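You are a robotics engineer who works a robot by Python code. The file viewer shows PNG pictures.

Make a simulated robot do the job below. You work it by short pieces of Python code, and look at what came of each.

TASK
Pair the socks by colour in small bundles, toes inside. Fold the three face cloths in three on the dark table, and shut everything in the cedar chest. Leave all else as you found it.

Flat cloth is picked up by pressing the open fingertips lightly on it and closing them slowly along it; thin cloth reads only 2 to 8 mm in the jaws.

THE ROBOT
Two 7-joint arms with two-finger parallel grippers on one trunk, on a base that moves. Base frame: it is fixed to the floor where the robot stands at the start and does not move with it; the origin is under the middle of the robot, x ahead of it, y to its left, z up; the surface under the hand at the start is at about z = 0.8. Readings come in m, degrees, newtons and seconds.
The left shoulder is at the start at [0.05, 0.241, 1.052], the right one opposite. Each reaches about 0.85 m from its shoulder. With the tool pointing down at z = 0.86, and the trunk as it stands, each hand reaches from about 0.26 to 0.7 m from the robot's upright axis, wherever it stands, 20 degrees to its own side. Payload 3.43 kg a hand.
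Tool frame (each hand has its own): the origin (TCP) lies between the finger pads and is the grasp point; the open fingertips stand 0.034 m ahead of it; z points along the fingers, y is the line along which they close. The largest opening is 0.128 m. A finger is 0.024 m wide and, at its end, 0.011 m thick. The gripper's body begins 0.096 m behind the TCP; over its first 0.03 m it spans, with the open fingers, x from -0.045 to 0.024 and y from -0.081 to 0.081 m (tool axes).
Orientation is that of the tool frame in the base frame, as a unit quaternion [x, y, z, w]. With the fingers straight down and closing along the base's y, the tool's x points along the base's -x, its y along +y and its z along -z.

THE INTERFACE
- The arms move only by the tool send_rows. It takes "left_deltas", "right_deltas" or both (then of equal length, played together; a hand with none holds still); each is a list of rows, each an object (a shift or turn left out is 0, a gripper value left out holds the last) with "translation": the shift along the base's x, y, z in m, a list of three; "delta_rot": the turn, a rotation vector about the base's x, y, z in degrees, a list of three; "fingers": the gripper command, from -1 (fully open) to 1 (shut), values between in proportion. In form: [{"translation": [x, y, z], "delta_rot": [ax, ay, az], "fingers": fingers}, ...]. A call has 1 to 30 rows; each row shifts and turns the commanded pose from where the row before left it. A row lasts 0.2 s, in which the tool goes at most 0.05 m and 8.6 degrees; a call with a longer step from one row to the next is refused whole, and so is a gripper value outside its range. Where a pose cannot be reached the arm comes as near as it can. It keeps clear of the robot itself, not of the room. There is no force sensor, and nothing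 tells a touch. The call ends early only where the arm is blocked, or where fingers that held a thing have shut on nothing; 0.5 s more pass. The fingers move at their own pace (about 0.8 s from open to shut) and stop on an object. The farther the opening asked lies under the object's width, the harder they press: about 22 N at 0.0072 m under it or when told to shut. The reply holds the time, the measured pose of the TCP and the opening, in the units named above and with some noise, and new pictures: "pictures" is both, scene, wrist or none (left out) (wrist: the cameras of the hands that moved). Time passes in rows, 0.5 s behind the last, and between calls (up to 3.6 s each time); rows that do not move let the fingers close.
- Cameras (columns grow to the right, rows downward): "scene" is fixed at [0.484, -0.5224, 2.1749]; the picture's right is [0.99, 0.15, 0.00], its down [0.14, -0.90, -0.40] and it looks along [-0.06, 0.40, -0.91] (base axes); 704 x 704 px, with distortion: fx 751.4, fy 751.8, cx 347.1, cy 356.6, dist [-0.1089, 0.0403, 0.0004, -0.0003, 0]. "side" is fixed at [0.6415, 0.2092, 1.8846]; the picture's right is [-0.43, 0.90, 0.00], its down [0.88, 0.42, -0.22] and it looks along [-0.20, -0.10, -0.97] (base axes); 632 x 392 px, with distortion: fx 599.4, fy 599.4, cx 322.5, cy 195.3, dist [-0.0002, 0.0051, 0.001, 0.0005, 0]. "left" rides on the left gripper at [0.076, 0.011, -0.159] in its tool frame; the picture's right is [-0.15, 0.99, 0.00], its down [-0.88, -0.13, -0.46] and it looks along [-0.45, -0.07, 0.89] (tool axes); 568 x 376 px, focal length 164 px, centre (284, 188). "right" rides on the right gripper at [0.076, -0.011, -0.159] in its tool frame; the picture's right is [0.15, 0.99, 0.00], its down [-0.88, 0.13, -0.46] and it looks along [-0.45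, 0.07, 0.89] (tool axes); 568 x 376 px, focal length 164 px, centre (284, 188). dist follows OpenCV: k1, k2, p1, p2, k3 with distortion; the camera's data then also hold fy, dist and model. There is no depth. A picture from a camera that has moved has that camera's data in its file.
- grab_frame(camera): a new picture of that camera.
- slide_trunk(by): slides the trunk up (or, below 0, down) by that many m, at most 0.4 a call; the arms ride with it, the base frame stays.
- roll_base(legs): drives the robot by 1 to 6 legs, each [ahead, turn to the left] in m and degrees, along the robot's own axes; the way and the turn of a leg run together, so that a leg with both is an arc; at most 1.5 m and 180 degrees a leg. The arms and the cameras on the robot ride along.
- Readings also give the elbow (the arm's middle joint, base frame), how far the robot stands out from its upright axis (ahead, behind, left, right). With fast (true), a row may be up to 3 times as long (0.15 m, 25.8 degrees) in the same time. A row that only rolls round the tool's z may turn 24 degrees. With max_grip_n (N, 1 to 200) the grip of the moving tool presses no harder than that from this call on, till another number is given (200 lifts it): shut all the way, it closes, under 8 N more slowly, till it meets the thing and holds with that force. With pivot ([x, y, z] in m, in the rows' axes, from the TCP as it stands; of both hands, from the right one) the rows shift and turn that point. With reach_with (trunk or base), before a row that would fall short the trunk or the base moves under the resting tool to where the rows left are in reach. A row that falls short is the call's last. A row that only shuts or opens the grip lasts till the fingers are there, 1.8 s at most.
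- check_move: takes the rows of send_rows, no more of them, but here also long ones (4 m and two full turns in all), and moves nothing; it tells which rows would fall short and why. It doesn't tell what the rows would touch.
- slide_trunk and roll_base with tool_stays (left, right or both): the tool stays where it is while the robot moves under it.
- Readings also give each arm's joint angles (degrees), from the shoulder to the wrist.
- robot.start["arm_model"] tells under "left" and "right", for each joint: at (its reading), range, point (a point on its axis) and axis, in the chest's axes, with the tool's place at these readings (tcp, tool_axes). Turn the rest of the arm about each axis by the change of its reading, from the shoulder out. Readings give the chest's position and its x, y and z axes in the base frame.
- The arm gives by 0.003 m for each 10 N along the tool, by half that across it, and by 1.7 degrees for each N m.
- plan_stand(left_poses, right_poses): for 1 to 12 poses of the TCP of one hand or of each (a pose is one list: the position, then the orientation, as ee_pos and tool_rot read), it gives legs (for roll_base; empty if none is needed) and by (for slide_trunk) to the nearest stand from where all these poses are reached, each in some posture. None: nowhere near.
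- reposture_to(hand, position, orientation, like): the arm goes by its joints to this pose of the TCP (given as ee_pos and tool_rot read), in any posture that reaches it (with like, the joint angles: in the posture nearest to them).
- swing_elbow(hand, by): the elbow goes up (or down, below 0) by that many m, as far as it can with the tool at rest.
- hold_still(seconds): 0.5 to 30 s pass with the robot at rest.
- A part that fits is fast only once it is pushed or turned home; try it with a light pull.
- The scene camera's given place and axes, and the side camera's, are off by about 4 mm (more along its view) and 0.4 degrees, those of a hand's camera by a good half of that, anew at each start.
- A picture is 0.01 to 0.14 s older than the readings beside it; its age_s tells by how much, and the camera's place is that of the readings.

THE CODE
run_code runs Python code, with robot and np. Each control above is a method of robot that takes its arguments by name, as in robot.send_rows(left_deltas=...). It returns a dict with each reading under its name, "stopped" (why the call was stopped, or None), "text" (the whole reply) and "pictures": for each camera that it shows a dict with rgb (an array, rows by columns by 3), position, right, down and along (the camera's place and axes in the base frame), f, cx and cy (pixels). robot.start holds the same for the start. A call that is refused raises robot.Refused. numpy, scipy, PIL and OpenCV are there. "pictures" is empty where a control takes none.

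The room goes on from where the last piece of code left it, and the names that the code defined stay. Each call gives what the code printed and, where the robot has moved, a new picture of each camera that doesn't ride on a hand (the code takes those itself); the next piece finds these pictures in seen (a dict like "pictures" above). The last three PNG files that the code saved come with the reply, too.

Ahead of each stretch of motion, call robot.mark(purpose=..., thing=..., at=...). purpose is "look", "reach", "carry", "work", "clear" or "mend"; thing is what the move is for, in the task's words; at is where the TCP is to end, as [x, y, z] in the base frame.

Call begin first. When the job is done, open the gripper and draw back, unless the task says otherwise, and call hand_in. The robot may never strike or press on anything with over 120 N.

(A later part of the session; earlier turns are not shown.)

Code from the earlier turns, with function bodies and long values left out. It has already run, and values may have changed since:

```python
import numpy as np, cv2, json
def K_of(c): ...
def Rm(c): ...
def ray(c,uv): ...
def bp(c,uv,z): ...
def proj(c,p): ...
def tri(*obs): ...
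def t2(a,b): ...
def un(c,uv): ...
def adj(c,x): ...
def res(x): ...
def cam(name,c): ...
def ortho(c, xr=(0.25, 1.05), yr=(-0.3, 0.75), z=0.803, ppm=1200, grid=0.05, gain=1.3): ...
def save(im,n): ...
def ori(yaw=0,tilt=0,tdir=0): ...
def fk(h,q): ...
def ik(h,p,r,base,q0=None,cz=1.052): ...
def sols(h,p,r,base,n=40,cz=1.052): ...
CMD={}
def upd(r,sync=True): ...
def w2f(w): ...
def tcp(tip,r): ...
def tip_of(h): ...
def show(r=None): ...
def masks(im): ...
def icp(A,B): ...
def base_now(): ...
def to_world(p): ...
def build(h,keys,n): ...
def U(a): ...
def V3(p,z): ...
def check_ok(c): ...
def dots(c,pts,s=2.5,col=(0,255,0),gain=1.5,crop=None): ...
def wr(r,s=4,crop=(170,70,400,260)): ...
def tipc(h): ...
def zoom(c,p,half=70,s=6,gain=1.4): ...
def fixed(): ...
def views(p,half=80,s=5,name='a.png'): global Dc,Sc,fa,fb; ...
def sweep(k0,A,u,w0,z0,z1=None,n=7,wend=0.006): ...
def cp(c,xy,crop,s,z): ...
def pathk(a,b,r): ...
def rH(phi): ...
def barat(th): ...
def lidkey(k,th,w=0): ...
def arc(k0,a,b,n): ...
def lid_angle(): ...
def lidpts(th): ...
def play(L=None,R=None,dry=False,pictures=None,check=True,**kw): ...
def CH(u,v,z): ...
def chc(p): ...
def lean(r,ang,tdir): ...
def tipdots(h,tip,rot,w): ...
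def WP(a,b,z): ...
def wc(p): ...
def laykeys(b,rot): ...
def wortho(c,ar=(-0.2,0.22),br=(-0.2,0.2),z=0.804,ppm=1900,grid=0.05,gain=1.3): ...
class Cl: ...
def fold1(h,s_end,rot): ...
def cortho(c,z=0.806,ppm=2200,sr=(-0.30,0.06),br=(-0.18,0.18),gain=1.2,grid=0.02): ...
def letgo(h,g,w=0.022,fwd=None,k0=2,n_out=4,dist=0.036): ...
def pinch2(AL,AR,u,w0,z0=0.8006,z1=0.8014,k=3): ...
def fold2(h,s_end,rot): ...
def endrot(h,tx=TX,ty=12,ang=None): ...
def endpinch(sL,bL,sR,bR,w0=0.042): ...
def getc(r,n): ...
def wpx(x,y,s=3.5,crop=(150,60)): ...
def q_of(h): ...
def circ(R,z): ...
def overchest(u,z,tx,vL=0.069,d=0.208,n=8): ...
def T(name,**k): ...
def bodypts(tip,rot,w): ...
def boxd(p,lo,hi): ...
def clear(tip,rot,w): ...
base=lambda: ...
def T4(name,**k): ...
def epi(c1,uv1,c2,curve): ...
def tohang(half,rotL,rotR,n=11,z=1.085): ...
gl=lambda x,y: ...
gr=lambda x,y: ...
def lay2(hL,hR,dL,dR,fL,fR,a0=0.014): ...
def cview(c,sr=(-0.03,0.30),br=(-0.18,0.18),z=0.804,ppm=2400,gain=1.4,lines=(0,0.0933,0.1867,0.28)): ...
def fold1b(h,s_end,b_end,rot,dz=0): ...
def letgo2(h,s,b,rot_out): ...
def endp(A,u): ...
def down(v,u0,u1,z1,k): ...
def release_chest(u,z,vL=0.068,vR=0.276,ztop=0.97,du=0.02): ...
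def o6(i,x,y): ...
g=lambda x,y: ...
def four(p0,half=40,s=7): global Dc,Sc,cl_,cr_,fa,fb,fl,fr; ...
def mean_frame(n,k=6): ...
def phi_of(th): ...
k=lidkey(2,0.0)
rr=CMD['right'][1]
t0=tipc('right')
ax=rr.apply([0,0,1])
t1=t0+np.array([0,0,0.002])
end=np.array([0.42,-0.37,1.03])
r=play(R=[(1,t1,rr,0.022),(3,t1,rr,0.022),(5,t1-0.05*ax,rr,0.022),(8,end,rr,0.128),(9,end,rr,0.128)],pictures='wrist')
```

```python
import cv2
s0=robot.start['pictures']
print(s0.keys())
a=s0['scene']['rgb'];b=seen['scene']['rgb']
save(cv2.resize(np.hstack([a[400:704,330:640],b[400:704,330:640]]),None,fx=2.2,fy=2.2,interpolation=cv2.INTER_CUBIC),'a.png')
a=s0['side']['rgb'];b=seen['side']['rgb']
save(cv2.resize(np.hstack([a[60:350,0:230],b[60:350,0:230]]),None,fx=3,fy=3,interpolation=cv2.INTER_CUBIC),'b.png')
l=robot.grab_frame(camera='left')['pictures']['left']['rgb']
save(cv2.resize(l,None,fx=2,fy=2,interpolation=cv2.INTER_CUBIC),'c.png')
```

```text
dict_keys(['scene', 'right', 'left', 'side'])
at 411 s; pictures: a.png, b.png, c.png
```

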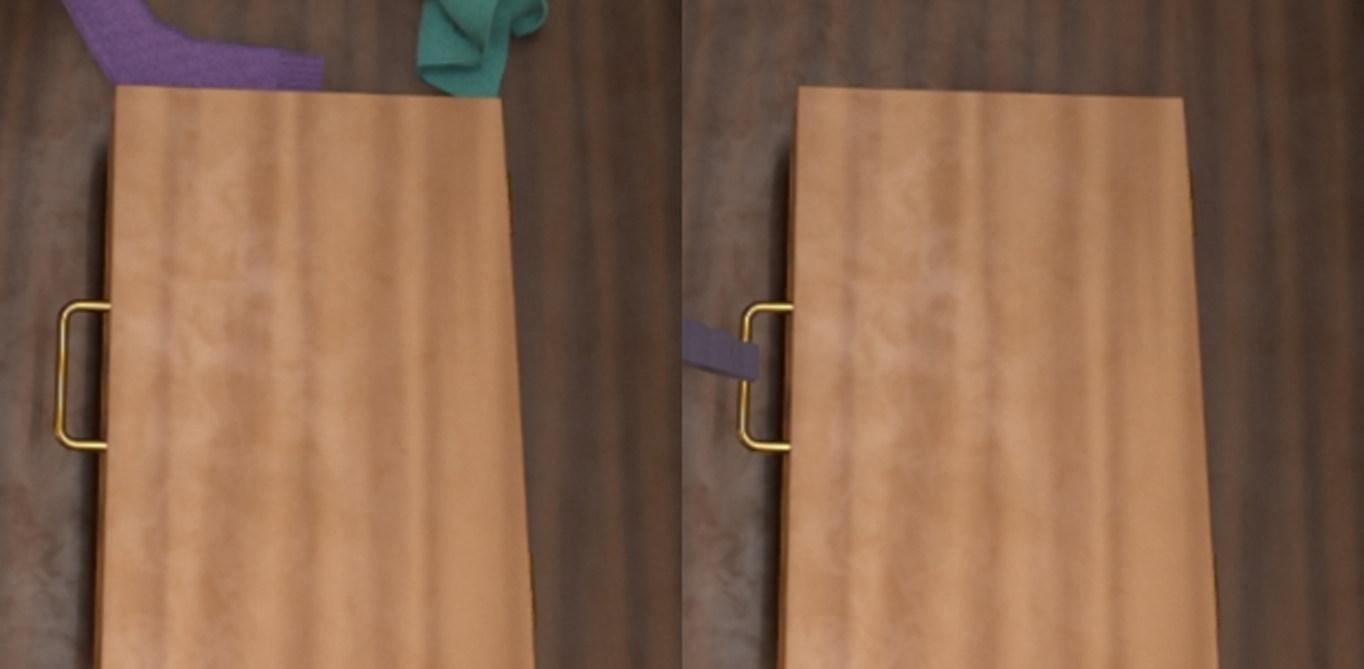

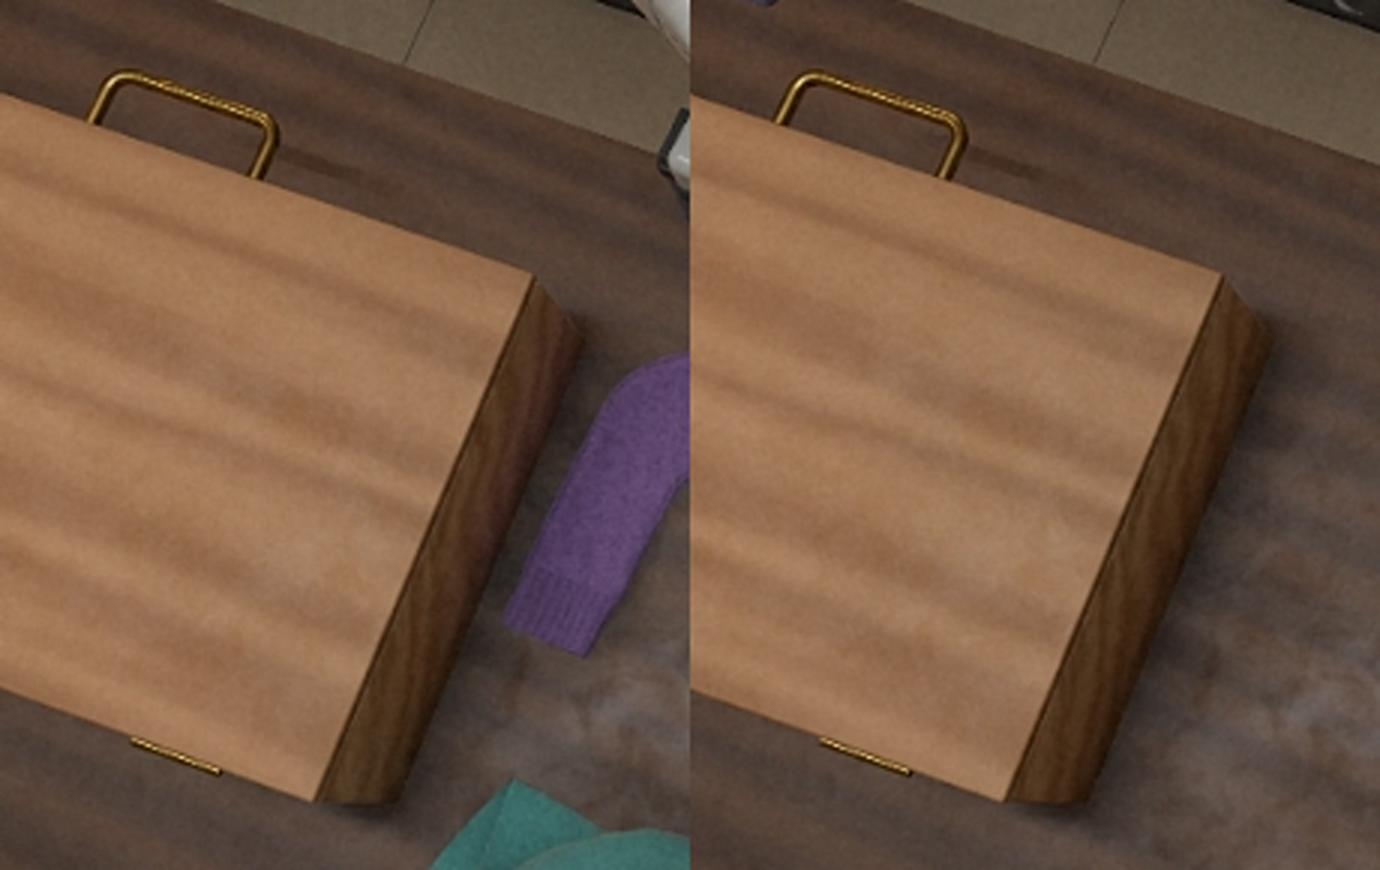

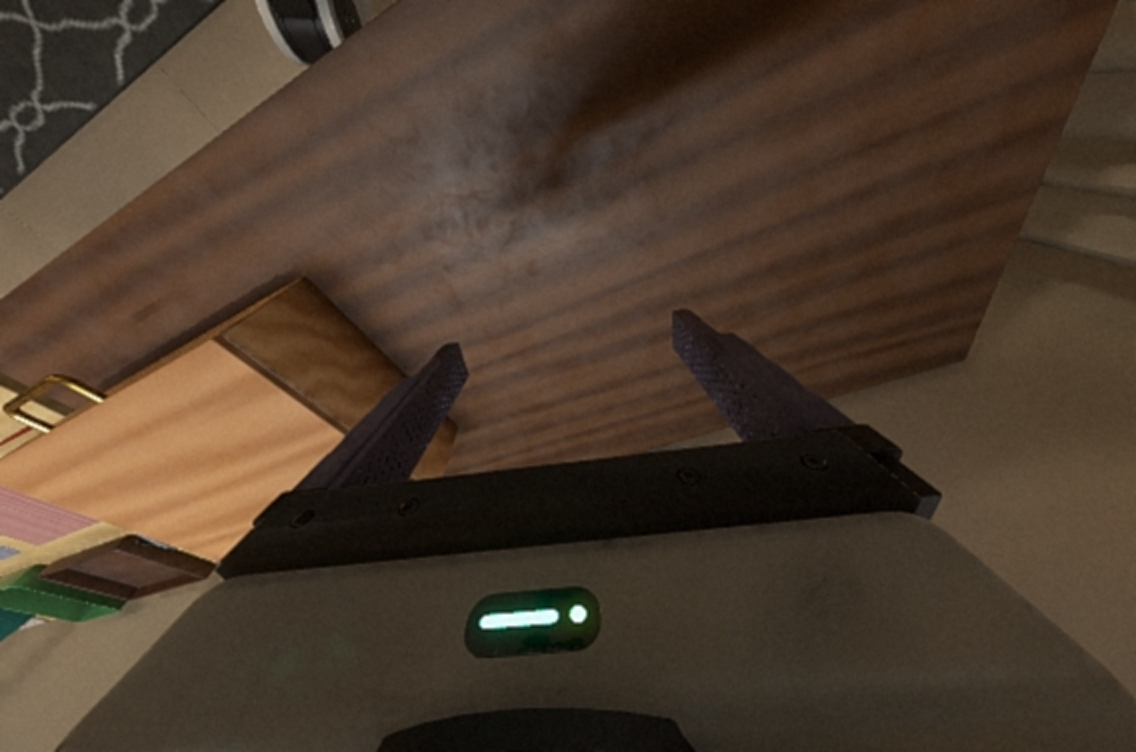

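```python
save(np.hstack([s0['scene']['rgb'],seen['scene']['rgb']]),'a.png')
save(np.hstack([s0['side']['rgb'],seen['side']['rgb']]),'b.png')
```

```text
at 411 s; pictures: a.png, b.png
```

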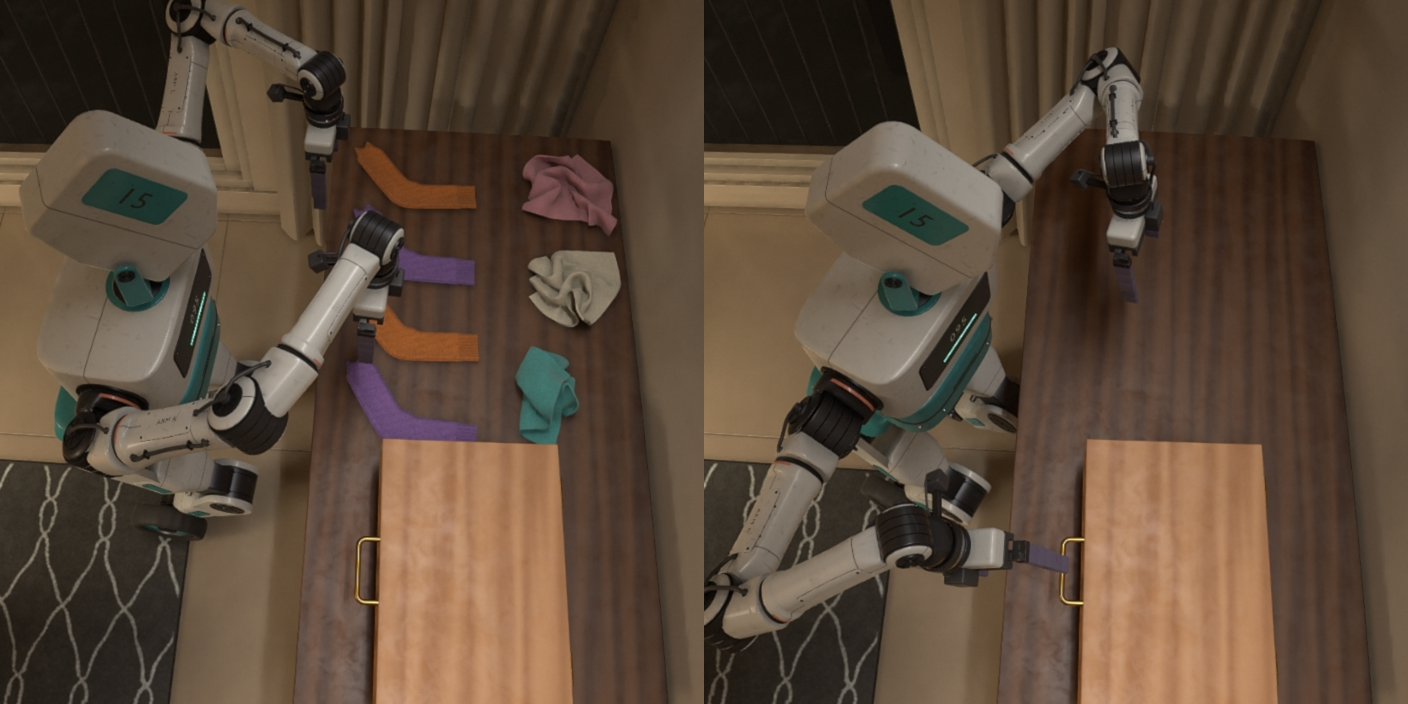

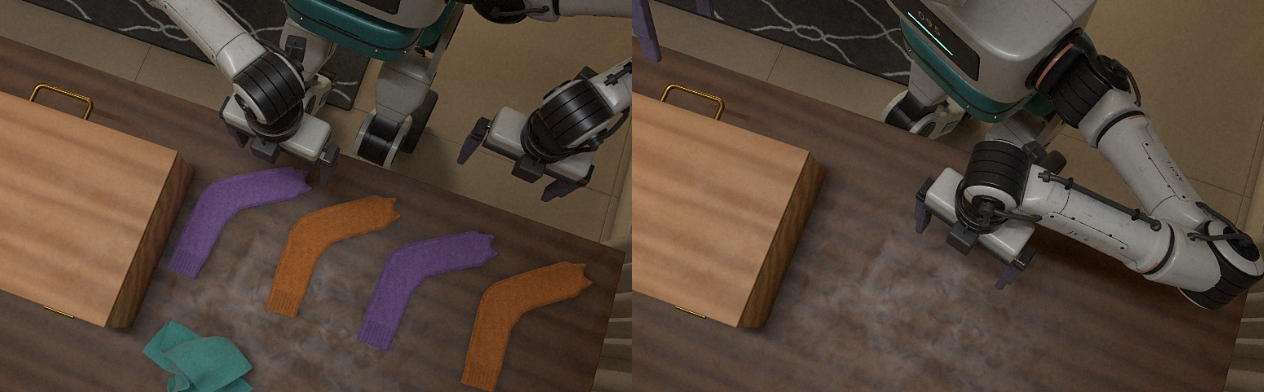

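Request:
hand_in()

```text
Handed in.
```

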